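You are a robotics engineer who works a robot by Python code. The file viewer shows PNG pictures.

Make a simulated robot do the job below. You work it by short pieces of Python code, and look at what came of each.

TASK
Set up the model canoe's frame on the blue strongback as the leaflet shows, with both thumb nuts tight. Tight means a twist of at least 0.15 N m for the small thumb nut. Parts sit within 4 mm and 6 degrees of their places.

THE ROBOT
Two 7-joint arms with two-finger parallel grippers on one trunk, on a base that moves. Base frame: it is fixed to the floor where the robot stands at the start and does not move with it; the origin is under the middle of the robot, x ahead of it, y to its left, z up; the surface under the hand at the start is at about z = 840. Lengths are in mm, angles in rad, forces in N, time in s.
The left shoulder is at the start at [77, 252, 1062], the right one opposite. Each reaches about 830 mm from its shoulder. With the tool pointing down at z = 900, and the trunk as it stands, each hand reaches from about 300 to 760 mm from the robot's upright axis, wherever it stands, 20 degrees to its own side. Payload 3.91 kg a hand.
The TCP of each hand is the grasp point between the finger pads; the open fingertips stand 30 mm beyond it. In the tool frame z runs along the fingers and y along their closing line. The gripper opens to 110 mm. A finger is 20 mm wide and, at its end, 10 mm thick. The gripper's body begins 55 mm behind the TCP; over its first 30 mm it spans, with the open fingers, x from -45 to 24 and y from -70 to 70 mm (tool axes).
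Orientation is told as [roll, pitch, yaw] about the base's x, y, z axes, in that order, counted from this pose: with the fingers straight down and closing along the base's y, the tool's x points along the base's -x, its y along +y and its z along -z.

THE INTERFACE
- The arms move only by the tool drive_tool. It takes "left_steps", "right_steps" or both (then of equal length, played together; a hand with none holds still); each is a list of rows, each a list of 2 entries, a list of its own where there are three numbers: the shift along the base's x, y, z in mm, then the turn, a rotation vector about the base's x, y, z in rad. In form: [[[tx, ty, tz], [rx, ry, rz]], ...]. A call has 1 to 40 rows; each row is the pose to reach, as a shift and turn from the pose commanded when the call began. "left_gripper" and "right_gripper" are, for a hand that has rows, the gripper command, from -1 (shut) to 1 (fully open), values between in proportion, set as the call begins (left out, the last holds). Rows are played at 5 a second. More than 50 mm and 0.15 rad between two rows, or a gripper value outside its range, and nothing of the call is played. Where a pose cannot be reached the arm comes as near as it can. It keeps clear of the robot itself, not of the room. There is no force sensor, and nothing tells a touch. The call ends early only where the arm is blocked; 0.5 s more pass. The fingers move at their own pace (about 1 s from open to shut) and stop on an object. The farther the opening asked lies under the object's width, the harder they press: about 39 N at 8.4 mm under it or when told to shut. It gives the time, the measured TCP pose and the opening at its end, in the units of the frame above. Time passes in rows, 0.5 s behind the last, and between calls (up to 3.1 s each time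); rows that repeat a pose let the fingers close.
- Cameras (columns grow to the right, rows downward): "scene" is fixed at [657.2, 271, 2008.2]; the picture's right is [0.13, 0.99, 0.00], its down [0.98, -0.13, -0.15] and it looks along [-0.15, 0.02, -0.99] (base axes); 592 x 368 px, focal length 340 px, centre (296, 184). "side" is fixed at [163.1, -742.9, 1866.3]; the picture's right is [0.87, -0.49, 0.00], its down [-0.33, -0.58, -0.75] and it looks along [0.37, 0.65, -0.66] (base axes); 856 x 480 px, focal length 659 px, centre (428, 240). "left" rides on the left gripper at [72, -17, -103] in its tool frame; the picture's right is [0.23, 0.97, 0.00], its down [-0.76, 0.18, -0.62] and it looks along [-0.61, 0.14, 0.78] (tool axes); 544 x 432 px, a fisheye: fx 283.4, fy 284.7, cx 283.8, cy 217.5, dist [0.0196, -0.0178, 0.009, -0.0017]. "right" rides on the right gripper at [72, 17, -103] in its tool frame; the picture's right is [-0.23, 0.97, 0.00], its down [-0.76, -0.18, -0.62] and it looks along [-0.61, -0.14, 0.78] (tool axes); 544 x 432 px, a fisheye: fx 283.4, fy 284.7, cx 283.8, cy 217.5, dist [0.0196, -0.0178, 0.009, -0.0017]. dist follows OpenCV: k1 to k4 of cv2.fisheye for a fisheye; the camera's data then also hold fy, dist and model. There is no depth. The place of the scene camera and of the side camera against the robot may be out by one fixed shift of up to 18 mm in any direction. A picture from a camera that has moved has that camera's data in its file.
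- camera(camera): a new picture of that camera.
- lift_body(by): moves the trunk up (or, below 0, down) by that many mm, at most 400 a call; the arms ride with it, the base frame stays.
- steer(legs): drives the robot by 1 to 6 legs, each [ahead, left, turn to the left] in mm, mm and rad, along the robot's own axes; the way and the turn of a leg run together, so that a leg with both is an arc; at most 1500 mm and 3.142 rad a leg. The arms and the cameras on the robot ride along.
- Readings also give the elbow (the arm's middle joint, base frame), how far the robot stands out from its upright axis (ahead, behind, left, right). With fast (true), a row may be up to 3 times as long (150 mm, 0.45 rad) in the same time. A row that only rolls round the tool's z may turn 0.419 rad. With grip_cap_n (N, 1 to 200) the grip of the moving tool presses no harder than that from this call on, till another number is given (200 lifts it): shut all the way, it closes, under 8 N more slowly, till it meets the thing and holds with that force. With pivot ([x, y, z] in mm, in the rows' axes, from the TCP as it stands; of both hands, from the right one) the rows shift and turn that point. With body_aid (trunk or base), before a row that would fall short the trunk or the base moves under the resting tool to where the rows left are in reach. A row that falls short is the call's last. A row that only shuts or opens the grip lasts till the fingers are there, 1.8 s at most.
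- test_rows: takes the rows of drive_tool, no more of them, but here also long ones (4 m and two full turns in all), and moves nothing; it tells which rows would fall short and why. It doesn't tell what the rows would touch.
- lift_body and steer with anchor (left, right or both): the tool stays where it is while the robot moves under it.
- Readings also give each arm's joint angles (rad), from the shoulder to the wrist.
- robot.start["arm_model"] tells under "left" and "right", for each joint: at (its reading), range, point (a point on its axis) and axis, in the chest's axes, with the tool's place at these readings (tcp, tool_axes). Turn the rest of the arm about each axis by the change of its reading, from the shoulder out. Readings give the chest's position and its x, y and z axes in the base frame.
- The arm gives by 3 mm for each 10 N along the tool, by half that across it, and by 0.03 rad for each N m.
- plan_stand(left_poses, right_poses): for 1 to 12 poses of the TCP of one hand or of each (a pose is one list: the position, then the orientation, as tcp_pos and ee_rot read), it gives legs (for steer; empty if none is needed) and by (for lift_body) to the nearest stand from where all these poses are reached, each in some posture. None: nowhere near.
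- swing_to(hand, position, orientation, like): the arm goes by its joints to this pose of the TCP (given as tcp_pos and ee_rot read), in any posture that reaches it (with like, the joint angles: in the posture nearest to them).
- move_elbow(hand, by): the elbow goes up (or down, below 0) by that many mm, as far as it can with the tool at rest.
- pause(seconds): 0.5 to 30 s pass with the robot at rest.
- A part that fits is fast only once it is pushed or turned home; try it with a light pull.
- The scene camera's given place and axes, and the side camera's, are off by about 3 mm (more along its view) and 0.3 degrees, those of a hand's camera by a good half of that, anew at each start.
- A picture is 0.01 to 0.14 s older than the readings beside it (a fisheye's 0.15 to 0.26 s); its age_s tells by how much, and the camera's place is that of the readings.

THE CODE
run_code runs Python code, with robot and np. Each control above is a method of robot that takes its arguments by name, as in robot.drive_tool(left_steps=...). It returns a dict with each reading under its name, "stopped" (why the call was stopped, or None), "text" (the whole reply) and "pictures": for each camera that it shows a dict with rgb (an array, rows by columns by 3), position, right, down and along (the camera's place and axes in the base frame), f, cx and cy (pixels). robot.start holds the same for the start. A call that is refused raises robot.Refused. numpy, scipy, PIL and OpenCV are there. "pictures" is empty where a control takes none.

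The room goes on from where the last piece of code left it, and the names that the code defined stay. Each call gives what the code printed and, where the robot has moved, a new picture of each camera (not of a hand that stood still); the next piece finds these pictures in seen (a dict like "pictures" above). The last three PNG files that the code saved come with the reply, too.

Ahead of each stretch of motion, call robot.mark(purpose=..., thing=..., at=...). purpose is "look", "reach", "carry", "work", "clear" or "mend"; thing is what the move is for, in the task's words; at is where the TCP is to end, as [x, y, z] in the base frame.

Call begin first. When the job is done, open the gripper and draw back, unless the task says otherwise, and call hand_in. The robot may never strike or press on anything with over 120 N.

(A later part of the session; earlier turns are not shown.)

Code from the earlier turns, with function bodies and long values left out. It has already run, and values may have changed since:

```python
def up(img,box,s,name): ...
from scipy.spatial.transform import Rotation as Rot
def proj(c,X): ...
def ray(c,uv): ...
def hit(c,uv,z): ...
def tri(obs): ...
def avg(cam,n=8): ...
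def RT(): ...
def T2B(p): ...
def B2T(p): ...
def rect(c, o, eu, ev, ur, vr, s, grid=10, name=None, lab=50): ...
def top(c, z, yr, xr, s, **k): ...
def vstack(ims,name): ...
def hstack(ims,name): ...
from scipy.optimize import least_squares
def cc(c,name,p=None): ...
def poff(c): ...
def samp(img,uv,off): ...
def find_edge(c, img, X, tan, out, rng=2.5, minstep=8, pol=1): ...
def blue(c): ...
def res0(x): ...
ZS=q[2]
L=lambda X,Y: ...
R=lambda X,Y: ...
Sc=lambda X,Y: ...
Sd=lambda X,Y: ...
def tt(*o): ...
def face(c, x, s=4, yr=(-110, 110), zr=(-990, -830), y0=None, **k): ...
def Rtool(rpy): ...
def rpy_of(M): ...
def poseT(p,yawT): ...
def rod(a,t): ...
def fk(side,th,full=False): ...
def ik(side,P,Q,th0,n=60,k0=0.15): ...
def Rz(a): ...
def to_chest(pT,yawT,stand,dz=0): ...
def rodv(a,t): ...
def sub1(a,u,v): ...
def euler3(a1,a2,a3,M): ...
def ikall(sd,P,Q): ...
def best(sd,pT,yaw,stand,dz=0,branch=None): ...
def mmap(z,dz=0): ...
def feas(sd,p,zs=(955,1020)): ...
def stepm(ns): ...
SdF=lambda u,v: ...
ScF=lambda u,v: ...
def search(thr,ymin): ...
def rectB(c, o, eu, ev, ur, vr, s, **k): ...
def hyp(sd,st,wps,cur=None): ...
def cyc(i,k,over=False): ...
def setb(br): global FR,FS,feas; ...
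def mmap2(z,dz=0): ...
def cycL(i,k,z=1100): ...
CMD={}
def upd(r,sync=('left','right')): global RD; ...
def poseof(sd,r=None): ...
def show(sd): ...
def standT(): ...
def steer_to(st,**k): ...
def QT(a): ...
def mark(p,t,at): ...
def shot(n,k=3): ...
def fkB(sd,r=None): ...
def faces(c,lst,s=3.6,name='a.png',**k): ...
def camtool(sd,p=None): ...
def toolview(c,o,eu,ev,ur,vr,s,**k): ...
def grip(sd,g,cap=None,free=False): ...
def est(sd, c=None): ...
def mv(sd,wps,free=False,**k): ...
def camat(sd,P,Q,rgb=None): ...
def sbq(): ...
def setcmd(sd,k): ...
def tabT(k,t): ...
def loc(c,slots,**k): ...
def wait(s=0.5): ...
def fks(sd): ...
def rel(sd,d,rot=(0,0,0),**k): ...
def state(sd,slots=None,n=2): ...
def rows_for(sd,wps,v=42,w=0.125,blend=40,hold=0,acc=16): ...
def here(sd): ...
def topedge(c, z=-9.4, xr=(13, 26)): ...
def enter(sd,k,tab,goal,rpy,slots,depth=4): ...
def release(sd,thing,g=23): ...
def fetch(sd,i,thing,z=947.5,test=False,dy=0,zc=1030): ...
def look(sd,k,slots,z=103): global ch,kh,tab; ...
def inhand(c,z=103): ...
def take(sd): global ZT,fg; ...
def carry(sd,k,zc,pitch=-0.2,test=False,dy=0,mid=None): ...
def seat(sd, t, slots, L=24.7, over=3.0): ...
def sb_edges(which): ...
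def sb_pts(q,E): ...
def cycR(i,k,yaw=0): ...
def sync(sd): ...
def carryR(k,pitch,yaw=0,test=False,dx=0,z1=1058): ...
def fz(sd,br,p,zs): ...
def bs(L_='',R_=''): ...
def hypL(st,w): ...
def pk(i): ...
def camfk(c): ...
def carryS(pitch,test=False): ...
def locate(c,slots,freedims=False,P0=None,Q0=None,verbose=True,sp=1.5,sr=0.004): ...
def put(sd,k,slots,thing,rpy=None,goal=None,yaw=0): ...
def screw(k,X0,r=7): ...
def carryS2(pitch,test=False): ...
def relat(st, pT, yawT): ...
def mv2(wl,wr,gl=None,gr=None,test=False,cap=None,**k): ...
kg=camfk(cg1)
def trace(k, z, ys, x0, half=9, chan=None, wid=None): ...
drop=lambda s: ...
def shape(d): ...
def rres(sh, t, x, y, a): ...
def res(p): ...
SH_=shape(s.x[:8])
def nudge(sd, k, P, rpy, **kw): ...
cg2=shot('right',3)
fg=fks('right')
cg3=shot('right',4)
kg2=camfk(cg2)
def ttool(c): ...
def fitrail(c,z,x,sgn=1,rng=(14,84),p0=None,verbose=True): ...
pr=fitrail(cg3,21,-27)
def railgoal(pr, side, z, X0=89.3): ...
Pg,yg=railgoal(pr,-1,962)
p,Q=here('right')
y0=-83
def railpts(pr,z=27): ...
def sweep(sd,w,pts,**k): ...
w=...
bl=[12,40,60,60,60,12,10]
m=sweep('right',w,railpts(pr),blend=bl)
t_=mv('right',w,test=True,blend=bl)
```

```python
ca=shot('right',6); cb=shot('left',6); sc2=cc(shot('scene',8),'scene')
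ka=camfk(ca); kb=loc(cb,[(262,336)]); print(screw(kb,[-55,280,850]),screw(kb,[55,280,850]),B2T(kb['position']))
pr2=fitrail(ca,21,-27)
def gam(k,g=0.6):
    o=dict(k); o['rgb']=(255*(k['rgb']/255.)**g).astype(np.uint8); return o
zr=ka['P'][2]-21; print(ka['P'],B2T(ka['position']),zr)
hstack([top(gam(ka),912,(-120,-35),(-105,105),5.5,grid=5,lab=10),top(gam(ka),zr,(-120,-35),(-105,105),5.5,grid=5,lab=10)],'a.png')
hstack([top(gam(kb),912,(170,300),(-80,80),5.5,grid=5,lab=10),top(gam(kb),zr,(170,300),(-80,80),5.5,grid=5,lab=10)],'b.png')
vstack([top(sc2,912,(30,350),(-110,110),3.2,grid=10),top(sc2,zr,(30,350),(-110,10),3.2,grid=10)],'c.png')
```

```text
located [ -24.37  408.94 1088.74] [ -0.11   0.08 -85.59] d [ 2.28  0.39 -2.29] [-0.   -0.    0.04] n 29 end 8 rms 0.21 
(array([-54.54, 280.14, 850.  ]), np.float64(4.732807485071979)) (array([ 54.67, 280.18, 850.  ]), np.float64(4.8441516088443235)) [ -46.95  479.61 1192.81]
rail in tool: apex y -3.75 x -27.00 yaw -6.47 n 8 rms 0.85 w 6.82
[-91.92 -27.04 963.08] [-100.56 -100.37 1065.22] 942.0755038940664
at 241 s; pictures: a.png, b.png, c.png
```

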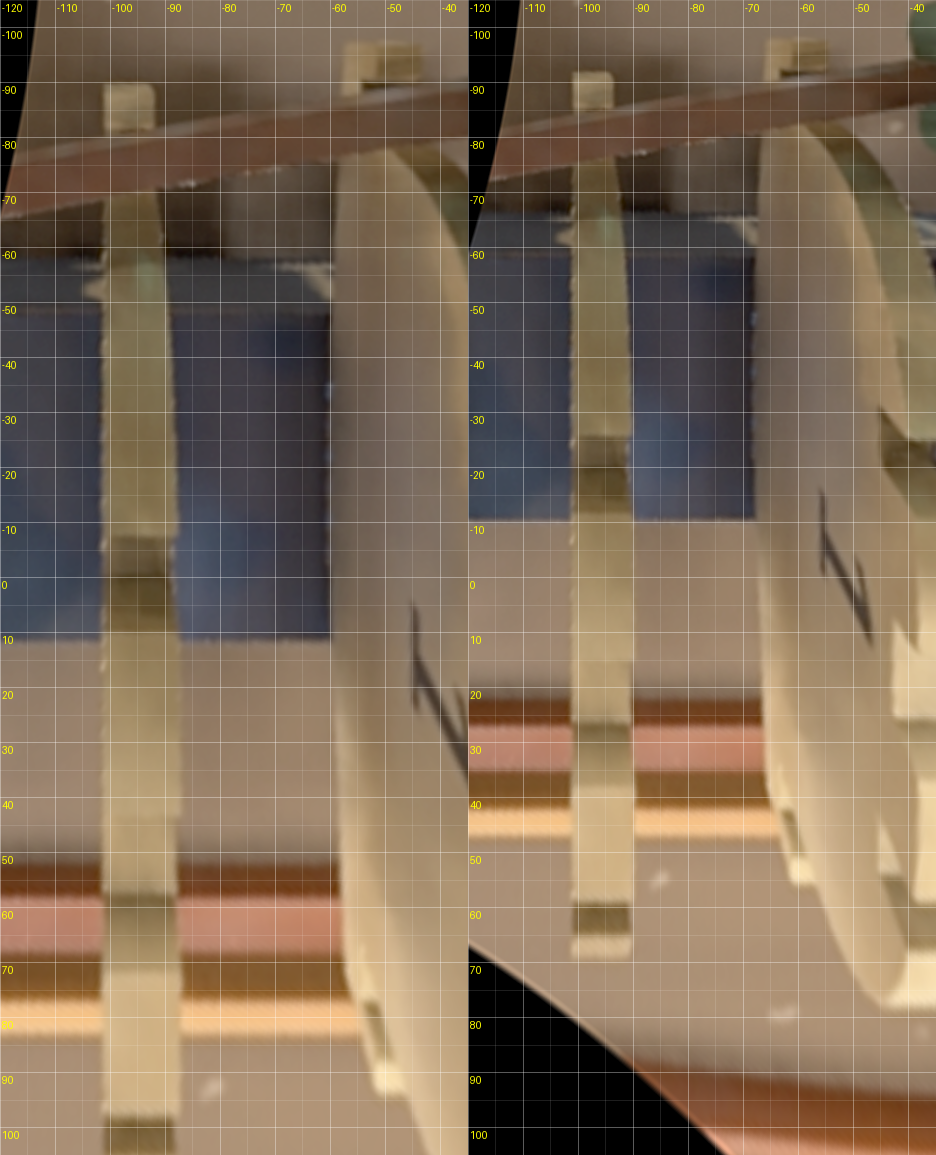

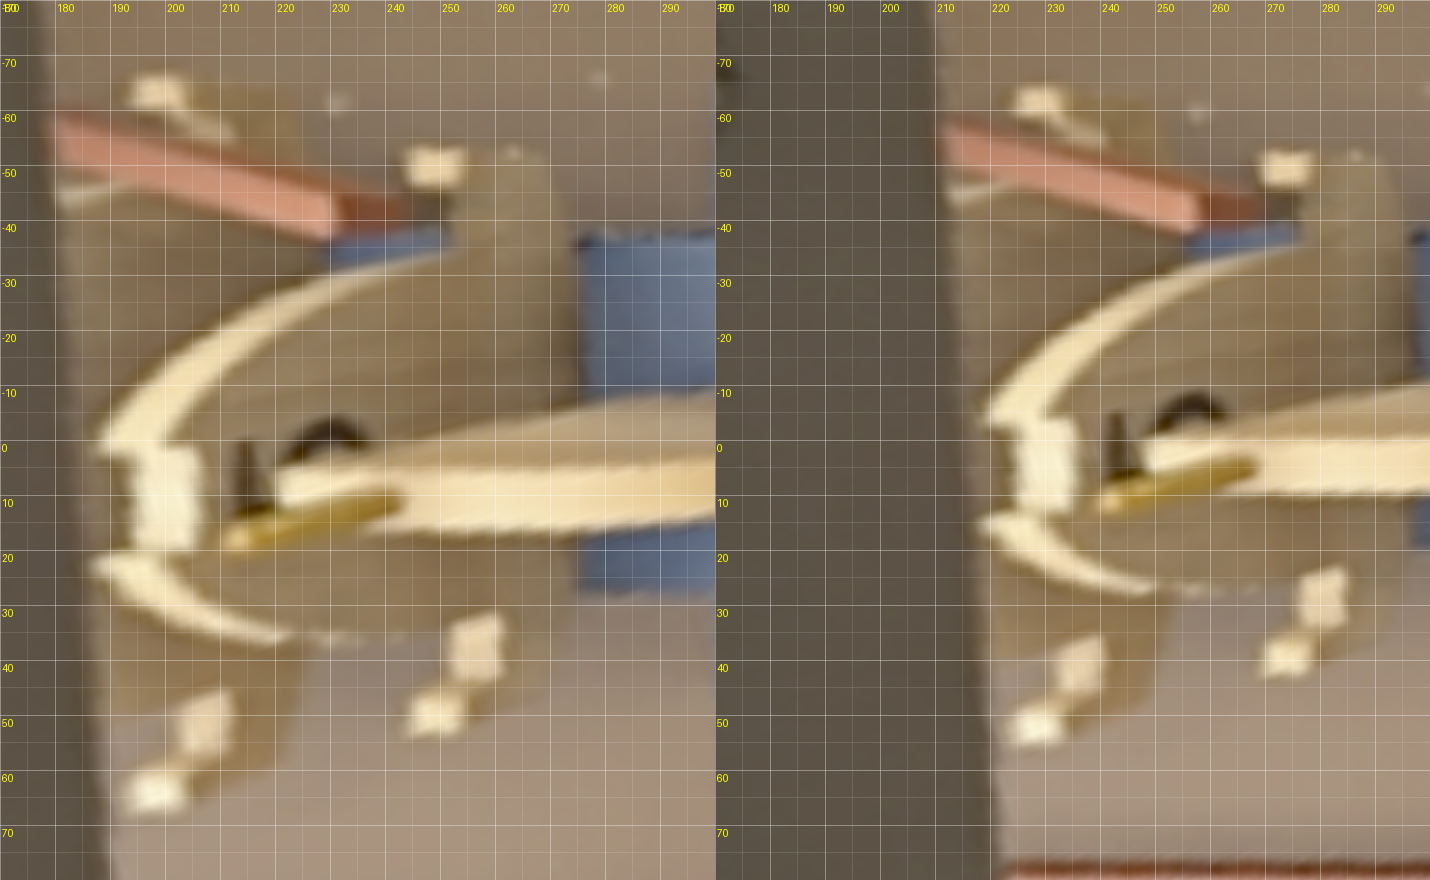

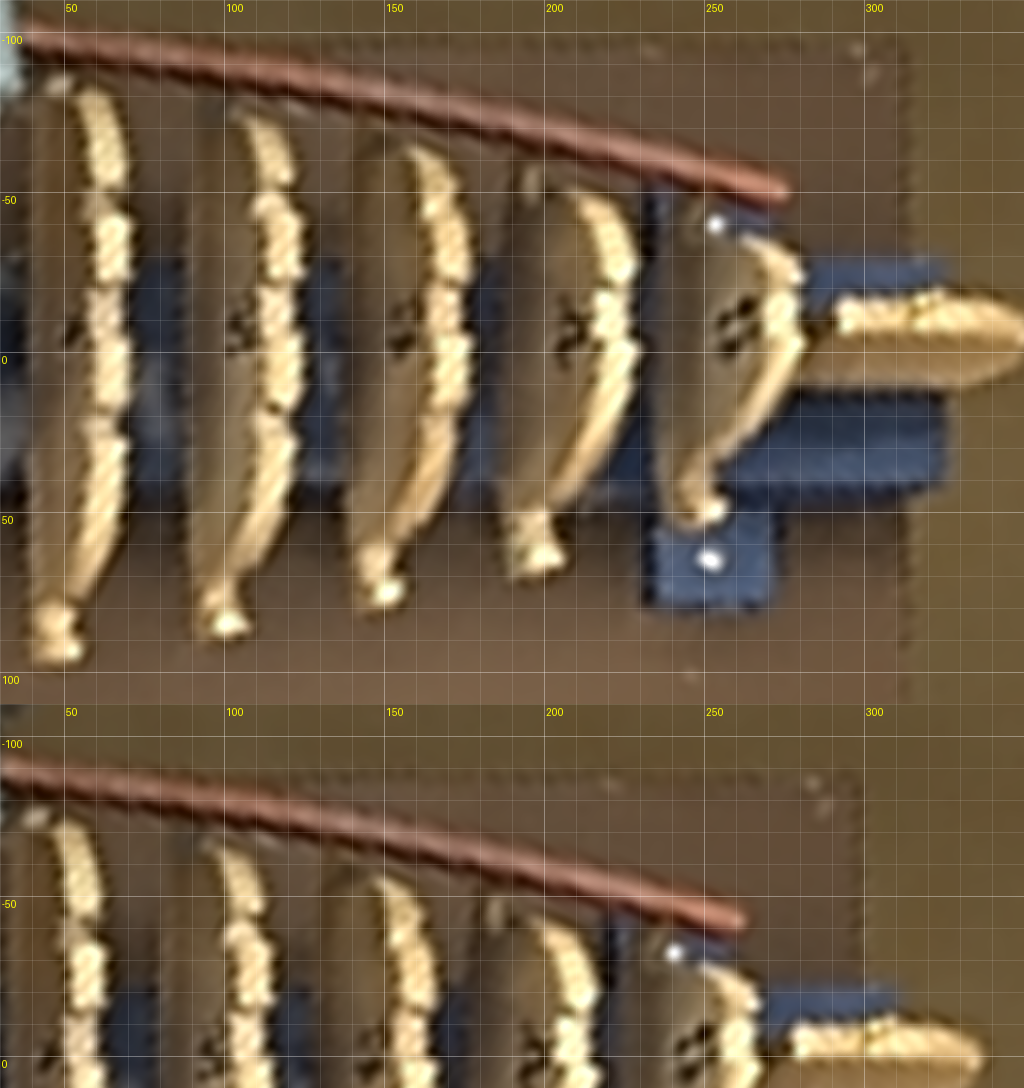

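```python
def fitcam(c,groups,sp=2.5,sr=0.0012,verbose=True):
    # groups: (X in T, tangent, brighter direction, channel, sigma px, minstep)
    sd=c['name']; k0=camfk(c); P0,Q0=T2B(k0['P']),k0['Q']; f=c['rgb'].astype(float)
    CH={'b':f[...,2],'r':f[...,0],'br':f[...,2]-f[...,0],'lum':f.mean(2)}; x=np.zeros(6)
    cam=lambda x:camat(sd,P0+RT()@x[:3],Rot.from_rotvec(RT()@x[3:]).as_matrix()@Q0)
    for rng in (7,3,2):
        k=cam(x); XX=[];UV=[];NN=[];SG=[];cnt=[]
        for X,t,o,chn,sg,ms in groups:
            X=T2B(X); uv,nn,ok=find_edge(k,CH[chn],X,RT()@np.array(t,float),RT()@np.array(o,float),rng=rng,minstep=ms)
            XX.append(X[ok]); UV.append(uv[ok]); NN.append(nn[ok]); SG.append(np.full(ok.sum(),sg)); cnt.append(int(ok.sum()))
        XX,UV,NN,SG=map(np.concatenate,(XX,UV,NN,SG))
        s=least_squares(lambda x:np.r_[((proj(cam(x),XX)-UV)*NN).sum(1)/SG,x[:3]/sp,x[3:]/sr],x,loss='cauchy',x_scale=[1,1,1,.002,.002,.002]); x=s.x
    k=cam(x); k['rgb']=c['rgb']; k['P']=k0['P']+x[:3]; k['Q']=Rot.from_rotvec(RT()@x[3:]).as_matrix()@Q0
    if verbose:
        r=s.fun[:len(SG)]*SG; i=np.r_[0,np.cumsum(cnt)]
        print('fitcam',k['P'],np.degrees(rpy_of(RT().T@k['Q'])),'d',x[:3],'n',cnt,'res',np.array([np.median(r[a:b]) if b>a else 0 for a,b in zip(i[:-1],i[1:])]))
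    return k
def ln(a,b,n=8): return np.linspace(np.array(a,float),np.array(b,float),n)
def sbside(sg,y0,y1,chn='br',ms=4): return (ln([36*sg,y0,ZS],[36*sg,y1,ZS]),[0,1,0],[-sg,0,0],chn,0.5,ms)
def foot(k,side,x0=-18,x1=18): return (ln([x0,50*k+4.5*side,ZS],[x1,50*k+4.5*side,ZS]),[1,0,0],[0,-side,0],'r',0.8,4)
ka2=fitcam(ca,[sbside(1,-90,-60),sbside(1,-125,-107),sbside(-1,-90,-62,'b',3),foot(-1,-1),foot(-2,-1)])
red=lambda f:f[...,0]-f[...,1]
zr=ka2['P'][2]-21
t1=trace(ka2,zr,np.r_[-118:-106:2,-88:-72:2,-52:-44:2].astype(float),lambda y:-89+SH_(y+4.5)+1.5,half=9,chan=red,wid=7.5); print(t1.T)
top(gam(ka2),zr,(-125,-35),(-100,-60),14,grid=1,lab=5,name='a.png')
```

```text
fitcam [-92.03 -29.82 967.48] [ 0.03 -0.02 96.46] d [-0.1  -2.78  4.4 ] n [7, 8, 1, 8, 8] res [-0.   -0.02 -0.02  0.09  0.01]
[[-118.   -116.   -114.   -112.   -110.   -108.    -88.    -86.    -84.    -82.    -80.    -78.    -76.    -74.    -52.    -50.    -48.    -46.  ]
 [ -76.21  -76.36  -76.75  -77.14  -77.52  -77.83  -81.33  -82.35  -82.52  -82.53  -82.69  -83.3   -83.51  -84.08  -87.22  -87.05  -79.09  -80.95]
 [   7.29    7.12    7.11    6.95    7.06    7.      6.63    8.07    7.85    7.66    7.34    7.04    6.89    7.04    7.59    8.03    7.32    7.25]
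 [   8.29    5.44    4.05    3.43    4.69    2.84    1.18    1.43    3.03    3.41    3.57    3.89    3.84    2.34    1.75    0.51    1.06    1.41]]
at 241 s; pictures: a.png
```

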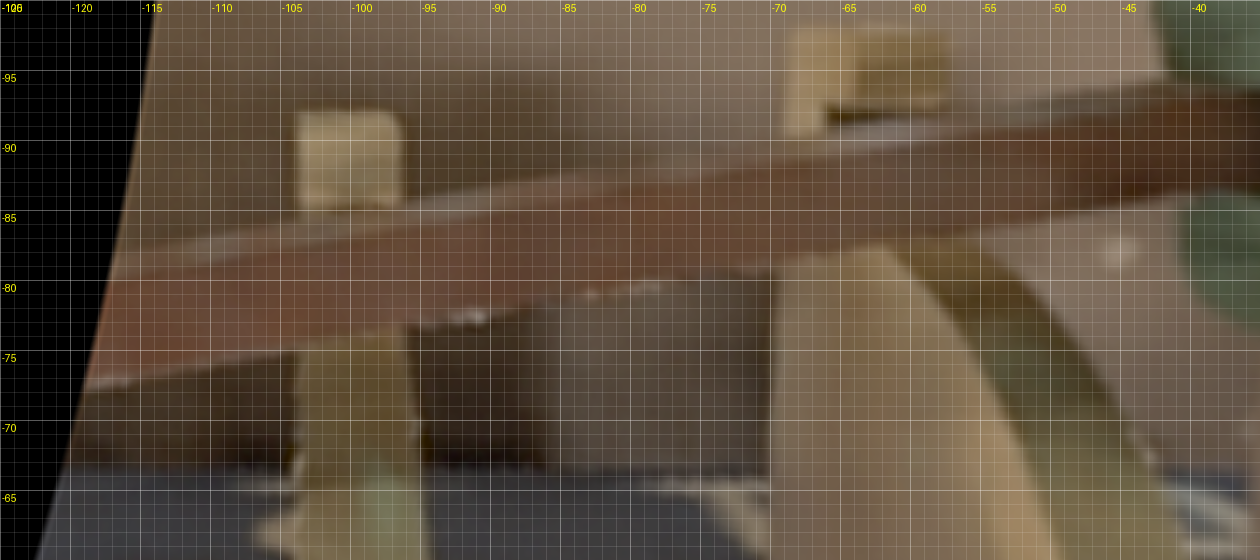

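```python
f0=fks('right')
rel('right',[2.6,4.3,-14],rot=(0,0,-0.45),v=5)
wait(0.5); f1=fks('right'); print(f1[0]-f0[0],f1[1]-f0[1])
ca=shot('right',6); cb=shot('left',6); sc2=cc(shot('scene',8),'scene'); ka=camfk(ca); kb=loc(cb,[(262,336)]); zr=ka['P'][2]-21+1.5; print(ka['P'],zr,B2T(ka['position']))
vstack([top(gam(ka),913,(-120,-35),(-105,-60),9,grid=1,lab=5),top(gam(ka),zr,(-120,-35),(-105,-60),9,grid=1,lab=5)],'a.png')
hstack([top(gam(kb),913,(170,290),(-75,-20),6.5,grid=5,lab=10),top(gam(kb),zr,(170,290),(-75,-20),6.5,grid=5,lab=10)],'b.png')
top(sc2,zr,(30,350),(-110,-10),4,grid=10,name='c.png')
```

```text
t241.7 right T [-88.43 -23.73 948.7 ] rpy [ 0.    0.11 95.78] open 6.5 q [ 2.33  0.23 -1.46  2.19 -1.33  1.59 -2.34]
    rows 3 off aim [-0.29 -0.93 -0.3 ] [-0.11 -0.01  0.1 ]
[  3.98   3.64 -13.37] [ 0.02  0.1  -0.53]
located [ -24.42  409.29 1089.57] [ -0.11   0.08 -85.59] d [ 2.33  0.74 -1.45] [ 0.   -0.    0.04] n 28 end 8 rms 0.19 
[-88.24 -23.19 949.14] 929.6423187063174 [ -97.55  -96.26 1051.42]
at 242 s; pictures: scene, right, side, a.png, b.png, c.png
```

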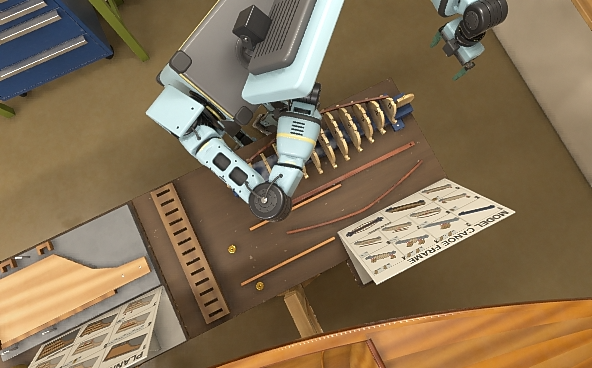

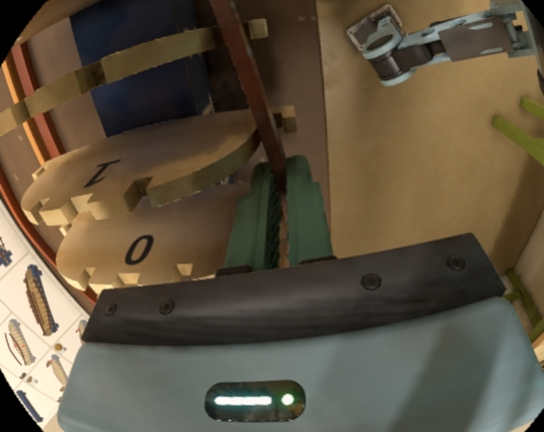

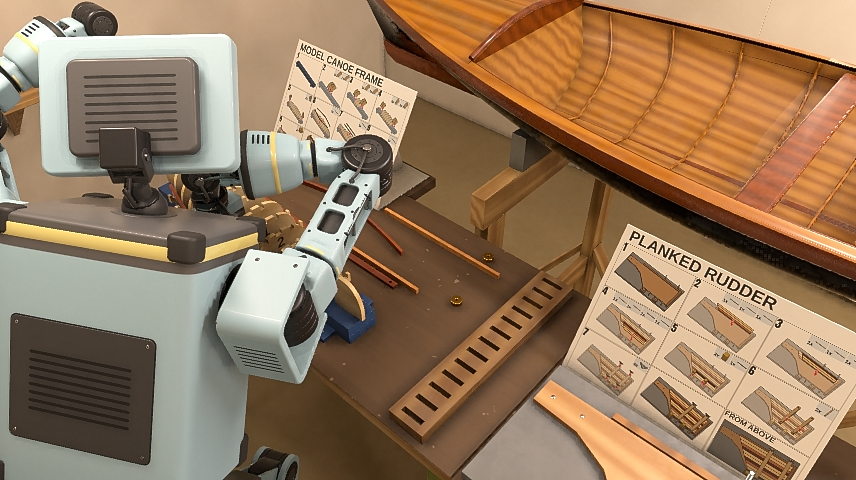

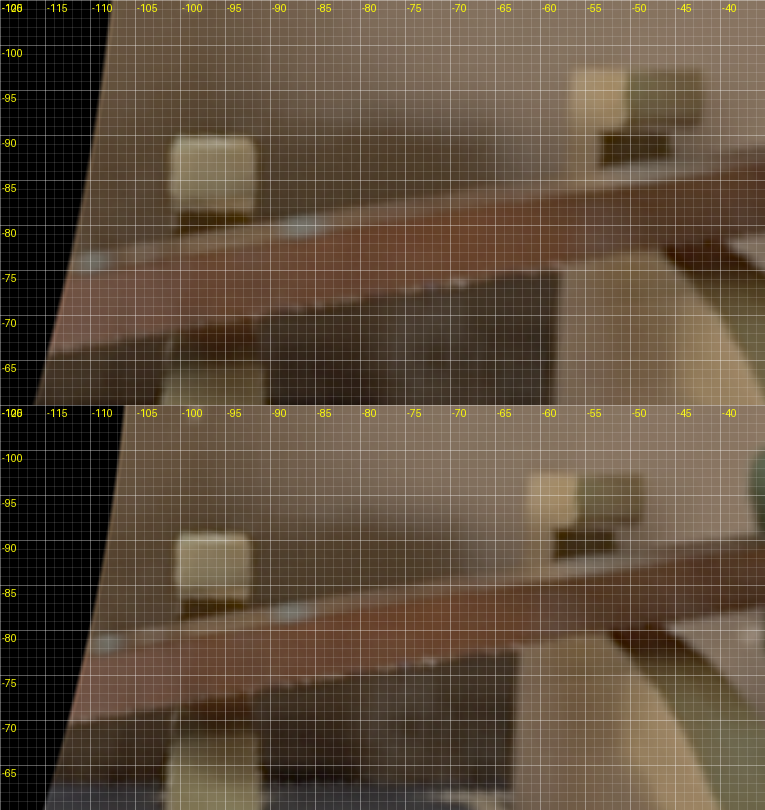

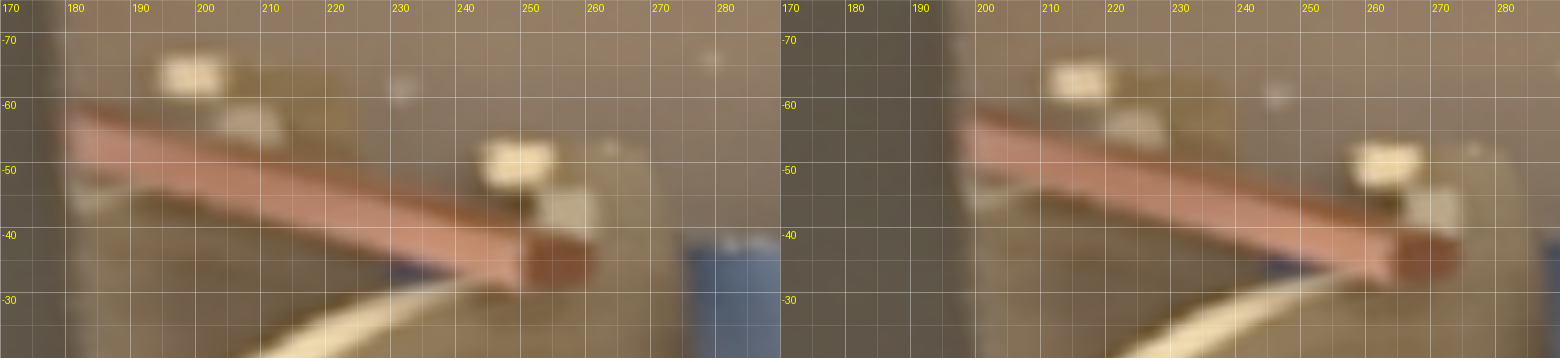

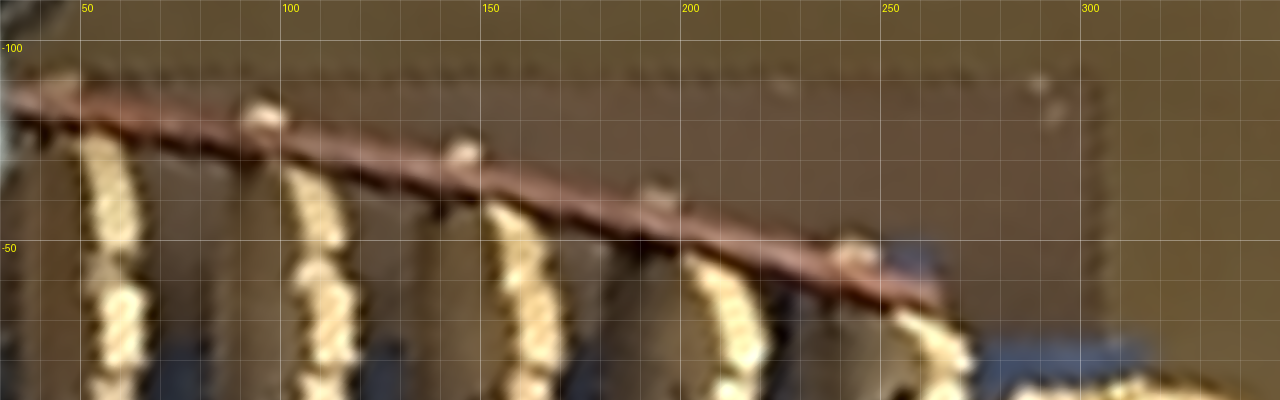

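```python
mark('work','curved rail',[-88,-26,935])
f0=fks('right')
rel('right',[0,0.8,-15.5],v=4,hold=1)
f1=fks('right'); print(f1[0]-f0[0],f1[1]-f0[1])
```

```text
t243.3 right T [-88.8 -23.6 937.3] rpy [-0.29 -0.06 95.83] open 6.5 q [ 2.31  0.23 -1.48  2.2  -1.36  1.58 -2.33]
    rows 5 off aim [-0.66 -1.61  3.8 ] [ 0.09 -0.28  0.16]
[ -0.93   0.3  -12.18] [-0.31 -0.06  0.12]
at 243 s; pictures: scene, right, side
```

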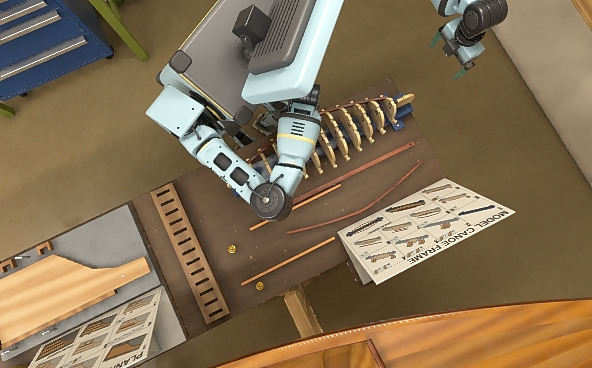

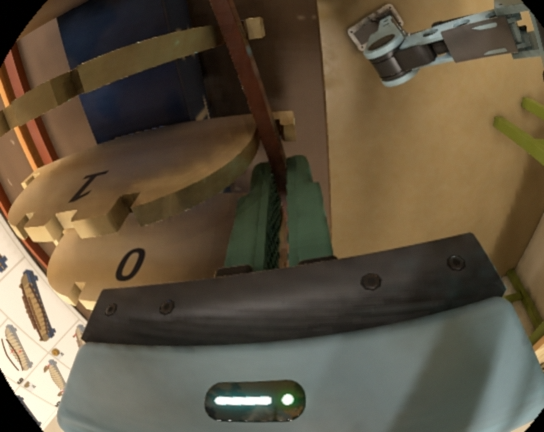

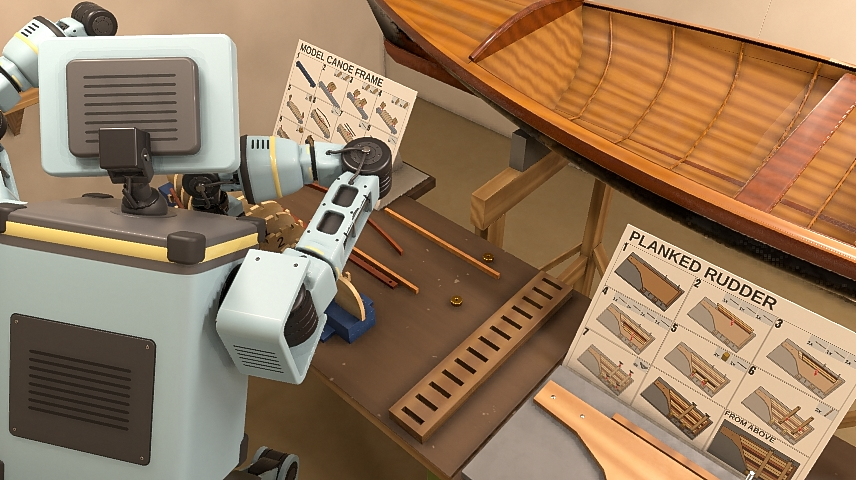

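```python
ca=shot('right',6); cb=shot('left',6); sc2=cc(shot('scene',8),'scene'); ka=camfk(ca); kb=loc(cb,[(262,336)]); zr=ka['P'][2]-21+1.5; print(ka['P'],zr)
hstack([top(gam(ka),zr,(-120,-35),(-105,-60),8,grid=5,lab=10),top(gam(kb),915,(170,290),(-75,-20),6.5,grid=5,lab=10)],'a.png')
vstack([top(sc2,915,(30,350),(-110,-10),4,grid=10),rect(gam(kb),[0,265,0],[1,0,0],[0,0,-1],(-80,80),(-950,-880),6,grid=5,lab=10)],'c.png')
```

```text
located [ -24.8   409.03 1089.59] [ -0.02   0.09 -85.61] d [ 2.18  0.76 -1.83] [ 0.   -0.    0.02] n 29 end 8 rms 0.21 
[-89.24 -23.14 937.44] 917.9402601002607
at 243 s; pictures: a.png, c.png
```

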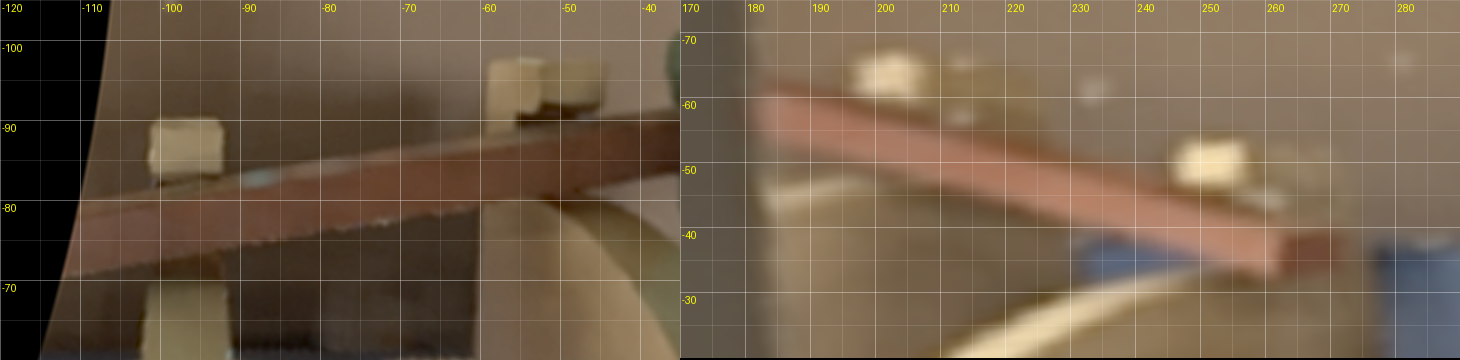

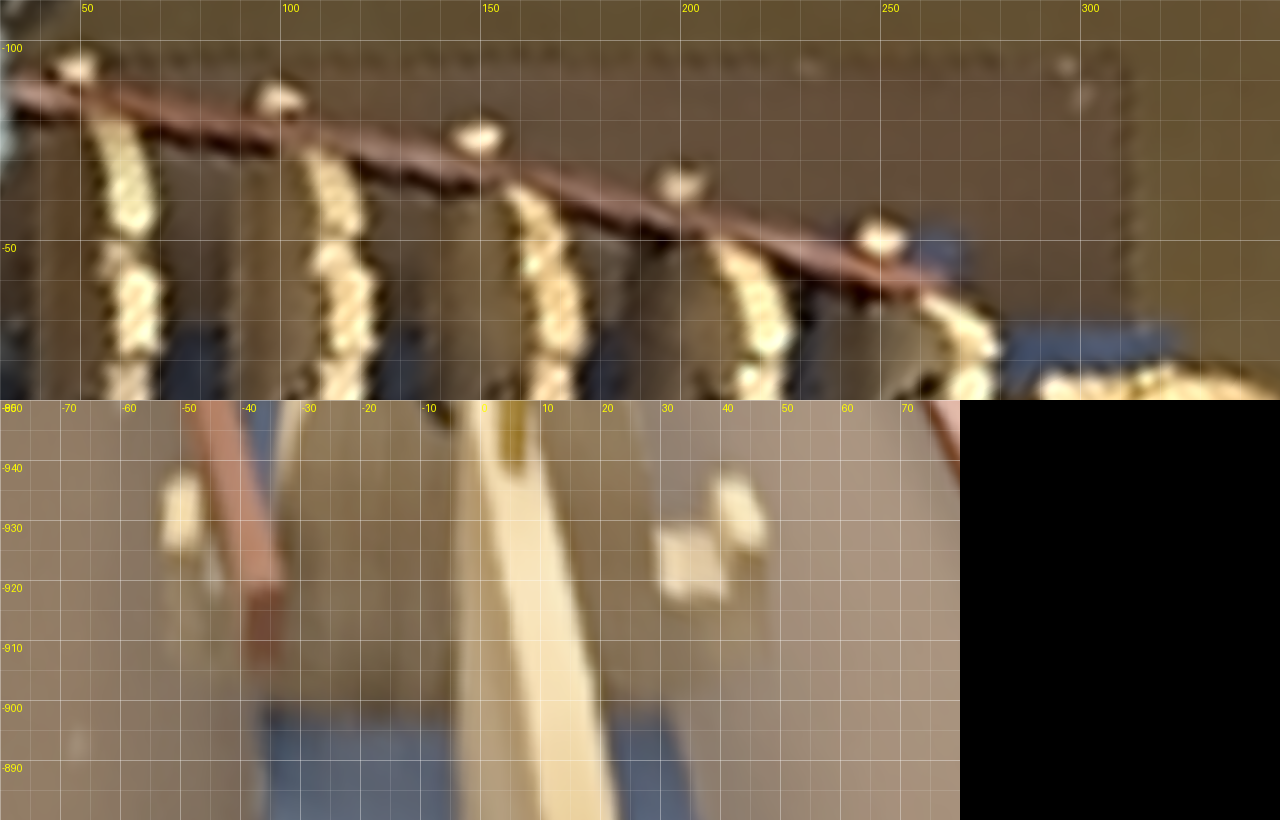

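```python
release('right','curved rail',g=22); sync('right'); p,Q=here('right')
w=[(p+[0,0,75],Q,25),([20,-15,1030],30),([140,-8,1010],-40),([261,1.5,965],-94.7),([261,1.5,925],-94.7,14)]
bl=[14,60,60,15]; t_=mv('right',w,test=True,blend=bl); print(t_)
if 'every' in t_[1]:
    mark('reach','curved rail',[261,1.5,872]); mv('right',w,blend=bl)
```

```text
open 21.5
(34, 'every row is in reach')
t251.1 right T [262.45   2.08 925.1 ] rpy [  0.17   0.4  -94.91] open 21.5 q [ 2.4   0.38 -1.86  1.2  -1.28  1.48 -0.2 ]
    rows 34 off aim [1.45 0.58 0.1 ] [ 0.39 -0.2  -0.21]
at 251 s; pictures: scene, right, side
```

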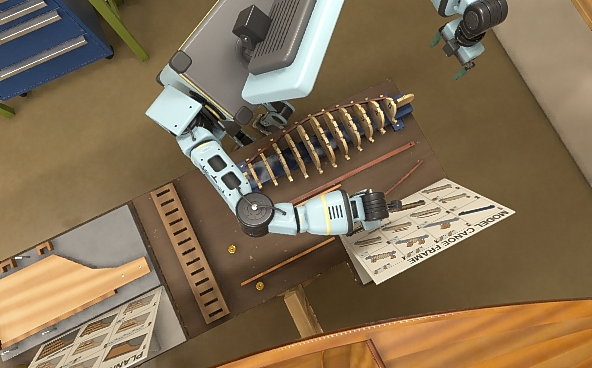

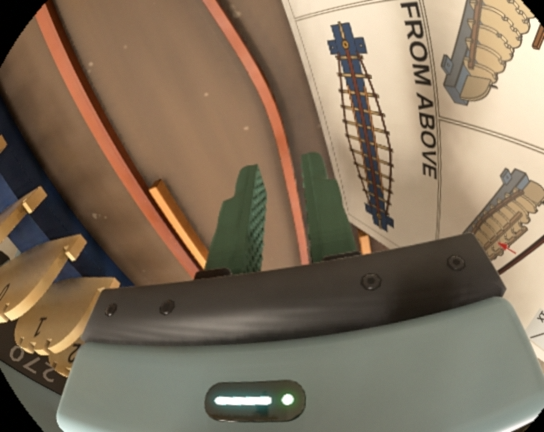

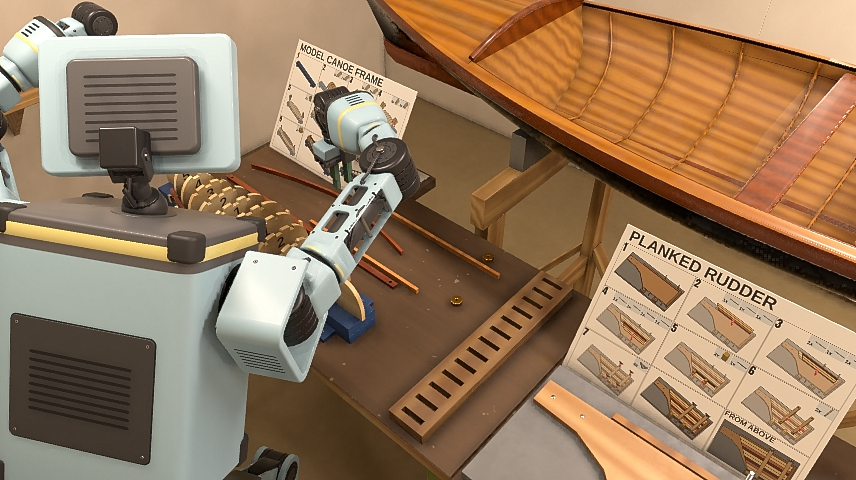

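```python
cg1=shot('right',6); kg=camfk(cg1); sc3=cc(shot('scene',8),'scene')
tg=trace(kg,851.5,np.arange(-100,76,4.),lambda y:261.2-SH_(y-26.5)-0.027*(y-26.5),half=8,wid=6.7); tg=tg[(abs(tg[:,2]-6.7)<.8)&(tg[:,3]>3)]
s=least_squares(lambda p:rres(SH_,tg,*p)/0.1,[261.2,26.5,.027],loss='soft_l1'); G2=s.x; print(G2,np.degrees(G2[2]),len(tg),np.std(s.fun)*.1,kg['P'],fks('right'))
top(kg,851.5,(-110,100),(235,310),6,grid=5,lab=10,name='a.png')
top(sc3,916,(-350,350),(-110,110),2.25,grid=10,name='b.png')
```

```text
[261.58  28.38   0.03] 1.8092202570579505 44 0.07848117687539062 [262.81   2.91 925.43] (array([262.63,   2.87, 925.88]), array([  0.23,   0.33, -94.77]))
at 251 s; pictures: a.png, b.png
```

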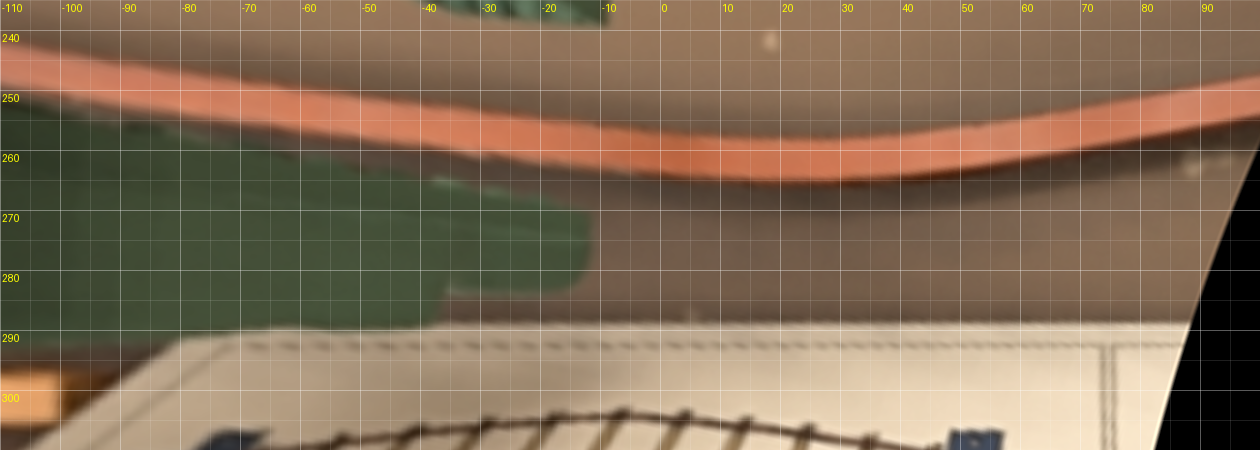

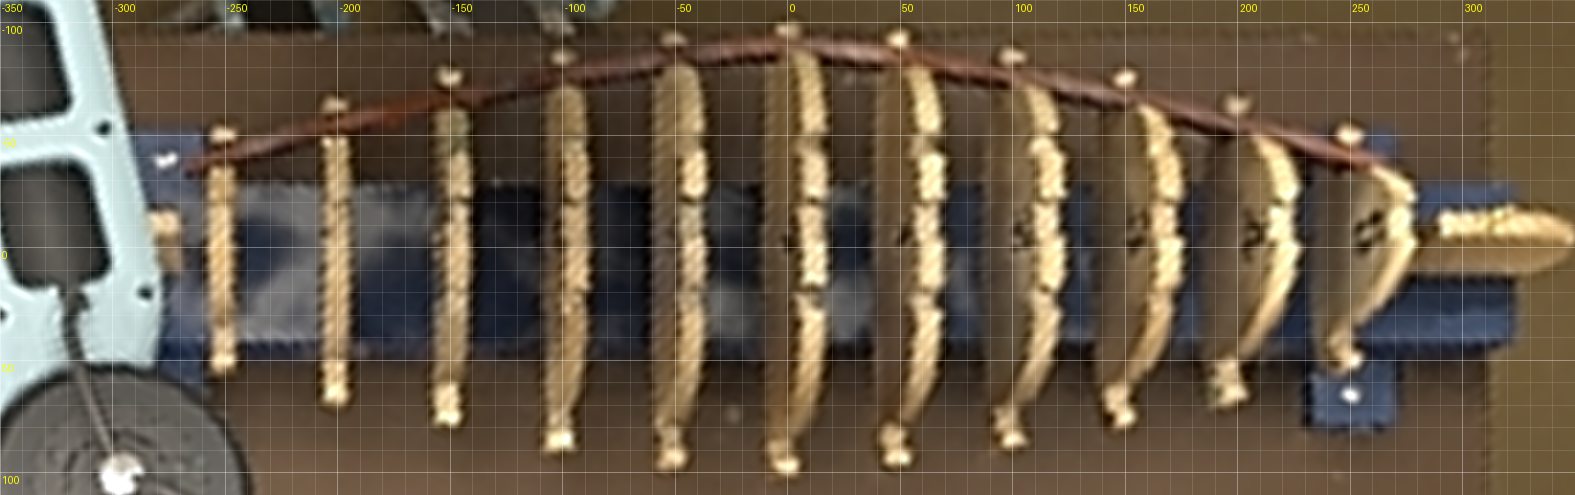

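```python
setcmd('right',kg)
mv('right',[([261.3,3.4,900],[0.3,0,-94.45],12),([261.3,3.4,871.8],[0.3,0,-94.45],7)],blend=5)
print(fks('right'))
```

```text
t252.7 right T [262.2   2.9 870.6] rpy [  0.29  -0.23 -94.45] open 21.5 q [ 2.34  0.37 -1.92  1.22 -1.3   1.38 -0.2 ]
    rows 7 off aim [ 0.9 -0.5 -1.2] [-0.23  0.03  0.  ]
(array([261.63,   2.29, 871.6 ]), array([  0.38,  -0.23, -94.3 ]))
at 253 s; pictures: scene, right, side
```

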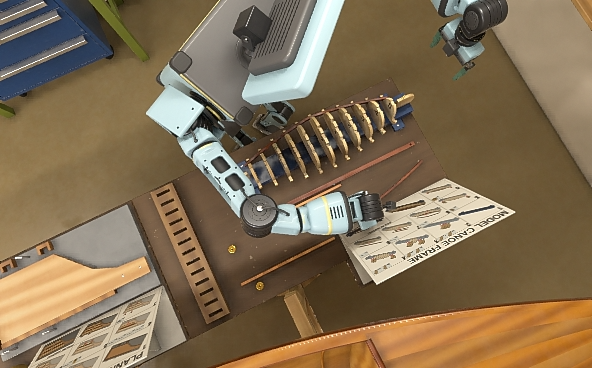

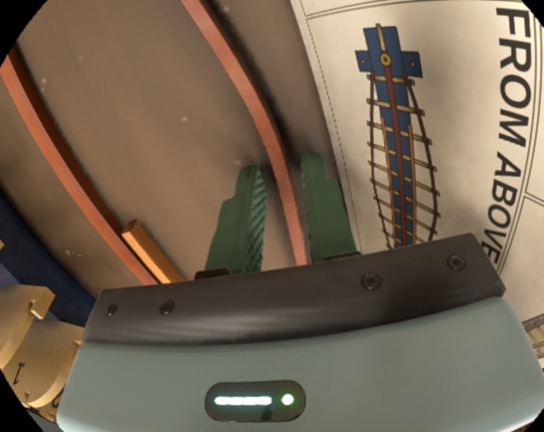

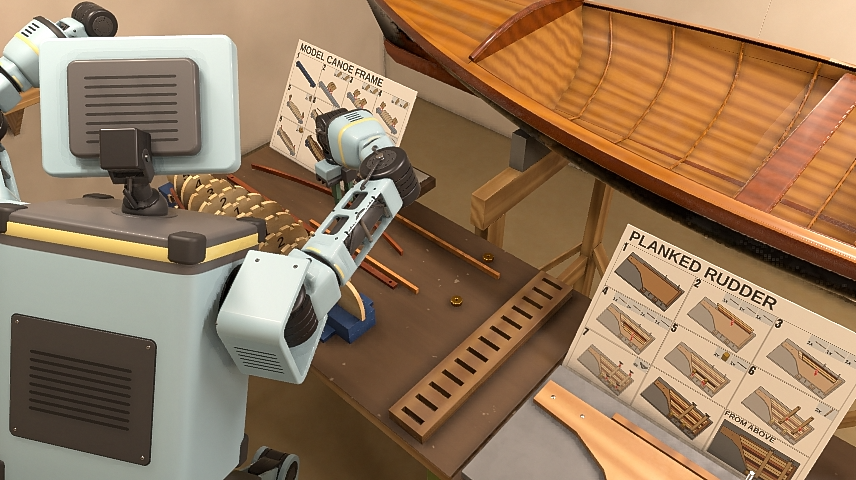

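```python
cg2=shot('right',5); k=ttool(cg2)
t=trace(k,-20.5,np.arange(-56,76,3.),lambda y:-2.4-SH_(y-25)+0.109*(y-25),half=7,wid=6.7); t=t[(abs(t[:,2]-6.7)<.8)&(t[:,3]>3)]
s=least_squares(lambda p:rres(SH_,t,*p)/0.1,[-2.4,25,-.109],loss='soft_l1'); print(s.x,np.degrees(s.x[2]),len(t),np.std(s.fun)*.1)
s=least_squares(lambda p:rres(SH_,t,*p)/0.1,[-2.4,25,.109],loss='soft_l1'); print(s.x,np.degrees(s.x[2]))
toolview(cg2,[0,0,20.5],[0,1,0],[-1,0,0],(-45,45),(-90,70),4,grid=5,lab=10,name='a.png')
```

```text
[-5.04  9.88 -0.17] -9.734419487085772 23 1.765364766480525
[-5.04  9.88 -0.17] -9.734150708891077
at 253 s; pictures: a.png
```

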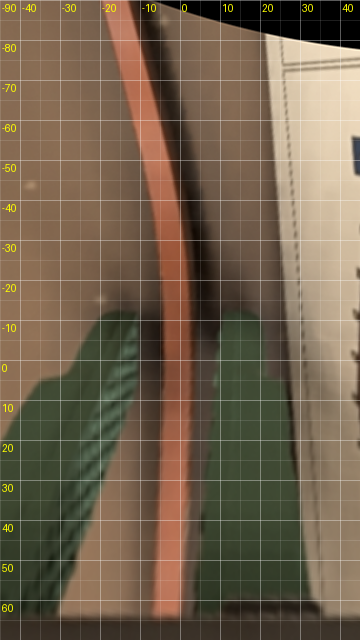

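```python
t=trace(k,-20.5,np.arange(-56,76,3.),lambda y:-2.4-SH_(y-25)-0.109*(y-25),half=7,wid=6.7); t=t[(abs(t[:,2]-6.7)<.8)&(t[:,3]>3)]
s=least_squares(lambda p:rres(SH_,t,*p)/0.1,[-2.4,25,.109],loss='soft_l1'); print(s.x,np.degrees(s.x[2]),len(t),np.std(s.fun)*.1); xa=s.x[1]
grip('right',0); fg=fks('right'); cg3=shot('right',4); pr=fitrail(cg3,20.5,xa,sgn=-1,rng=(14,78))
Pg,yg=railgoal(pr,1,952,X0=89.0); print(Pg,yg)
# the picture frame of this stand lies about (1.3,-3.2) off the readings
Pc=Pg+[-1.3+1.0,3.2,0]; p,Q=here('right'); a=[0,fg[1][1],yg]
w=[(p+[0,0,25],Q,12),([200,-5,975],a),([Pc[0]+6,Pc[1],990],a),([Pc[0],Pc[1],970],a,14),(Pc,a,6)]
bl=[10,30,14,5]; t_=mv('right',w,test=True,blend=bl); print(t_)
if 'every' in t_[1] and abs(yg+96.2)<1.5 and abs(xa-26)<4:
    mark('carry','curved rail',[Pg[0],Pg[1],937]); mv('right',w,blend=bl)
```

```text
[-1.85 25.82  0.11] 6.279427015704619 44 0.0754913597969925
t253.5 right T [262.39   2.84 870.7 ] rpy [  0.4   -0.11 -94.33] open 6.4 q [ 2.34  0.37 -1.92  1.22 -1.3   1.38 -0.2 ]
    off aim [ 1.09 -0.56 -1.1 ]
rail in tool: apex y -2.37 x 25.82 yaw 6.41 n 32 rms 0.04 w 6.86
[ 88.47 -25.93 952.  ] -96.4143478373497
(14, 'every row is in reach')
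t256.7 right T [ 87.65 -24.14 950.6 ] rpy [  0.    -0.34 -96.22] open 6.4 q [ 2.58  0.47 -1.85  1.88 -1.22  1.4   0.36]
    rows 14 off aim [-0.52 -1.42 -1.4 ] [-0.13  0.01  0.19]
at 257 s; pictures: scene, right, side
```

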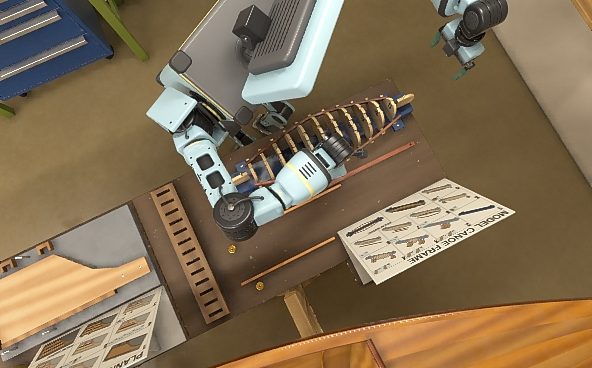

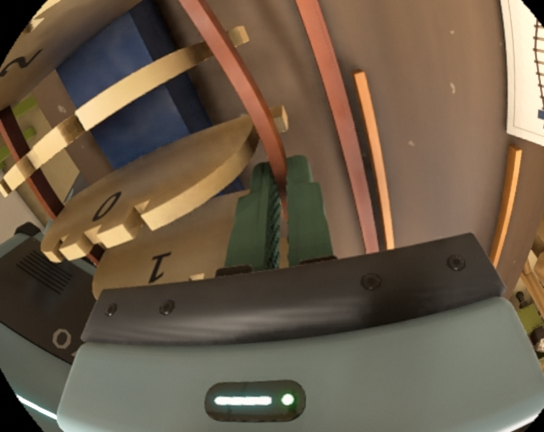

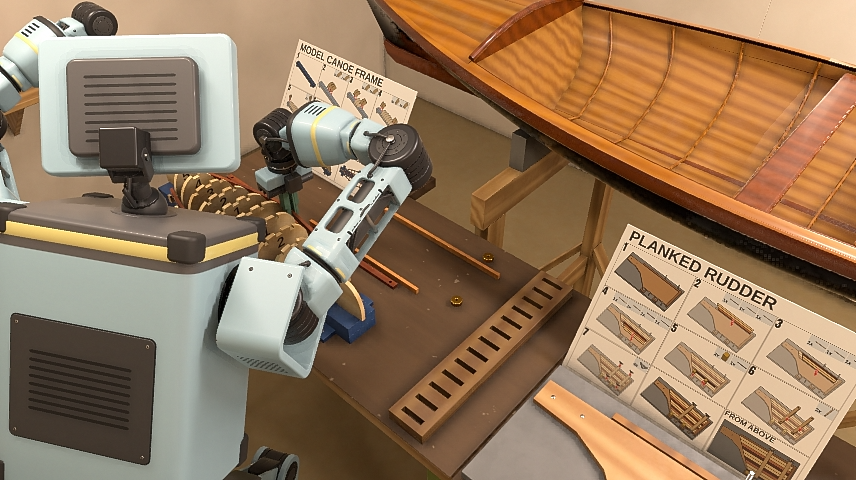

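```python
def railview():
    global ca,cb,sc2,ka,kb,zr
    ca=shot('right',6); cb=shot('left',6); sc2=cc(shot('scene',8),'scene'); ka=camfk(ca); kb=loc(cb,[(262,336)]); zr=ka['P'][2]-20.5+1; print(ka['P'],zr,B2T(ka['position']),fks('right'))
    vstack([top(gam(ka,.8),912.7,(-20,70),(70,110),9,grid=1,lab=5),top(gam(ka,.8),zr,(-20,70),(70,110),9,grid=1,lab=5)],'a.png')
    hstack([top(gam(kb),912.7,(180,290),(20,75),6.5,grid=5,lab=10),top(gam(kb),zr,(180,290),(20,75),6.5,grid=5,lab=10)],'b.png')
    top(sc2,zr,(-330,330),(10,110),2.4,grid=10,name='c.png')
railview(); fitrail(ca,20.5,xa,sgn=-1,rng=(14,78))
```

```text
located [ -23.94  409.05 1088.72] [ -0.15   0.05 -85.64] d [ 2.96 -0.08 -1.34] [-0.   -0.    0.04] n 28 end 8 rms 0.33 
[ 87.52 -23.   951.33] 931.8289753333606 [ 111.89   47.05 1053.23] (array([ 87.33, -22.58, 951.52]), array([  0.09,  -0.23, -96.15]))
rail in tool: apex y -2.37 x 25.82 yaw 6.39 n 32 rms 0.08 w 6.86
at 257 s; pictures: a.png, b.png, c.png
```

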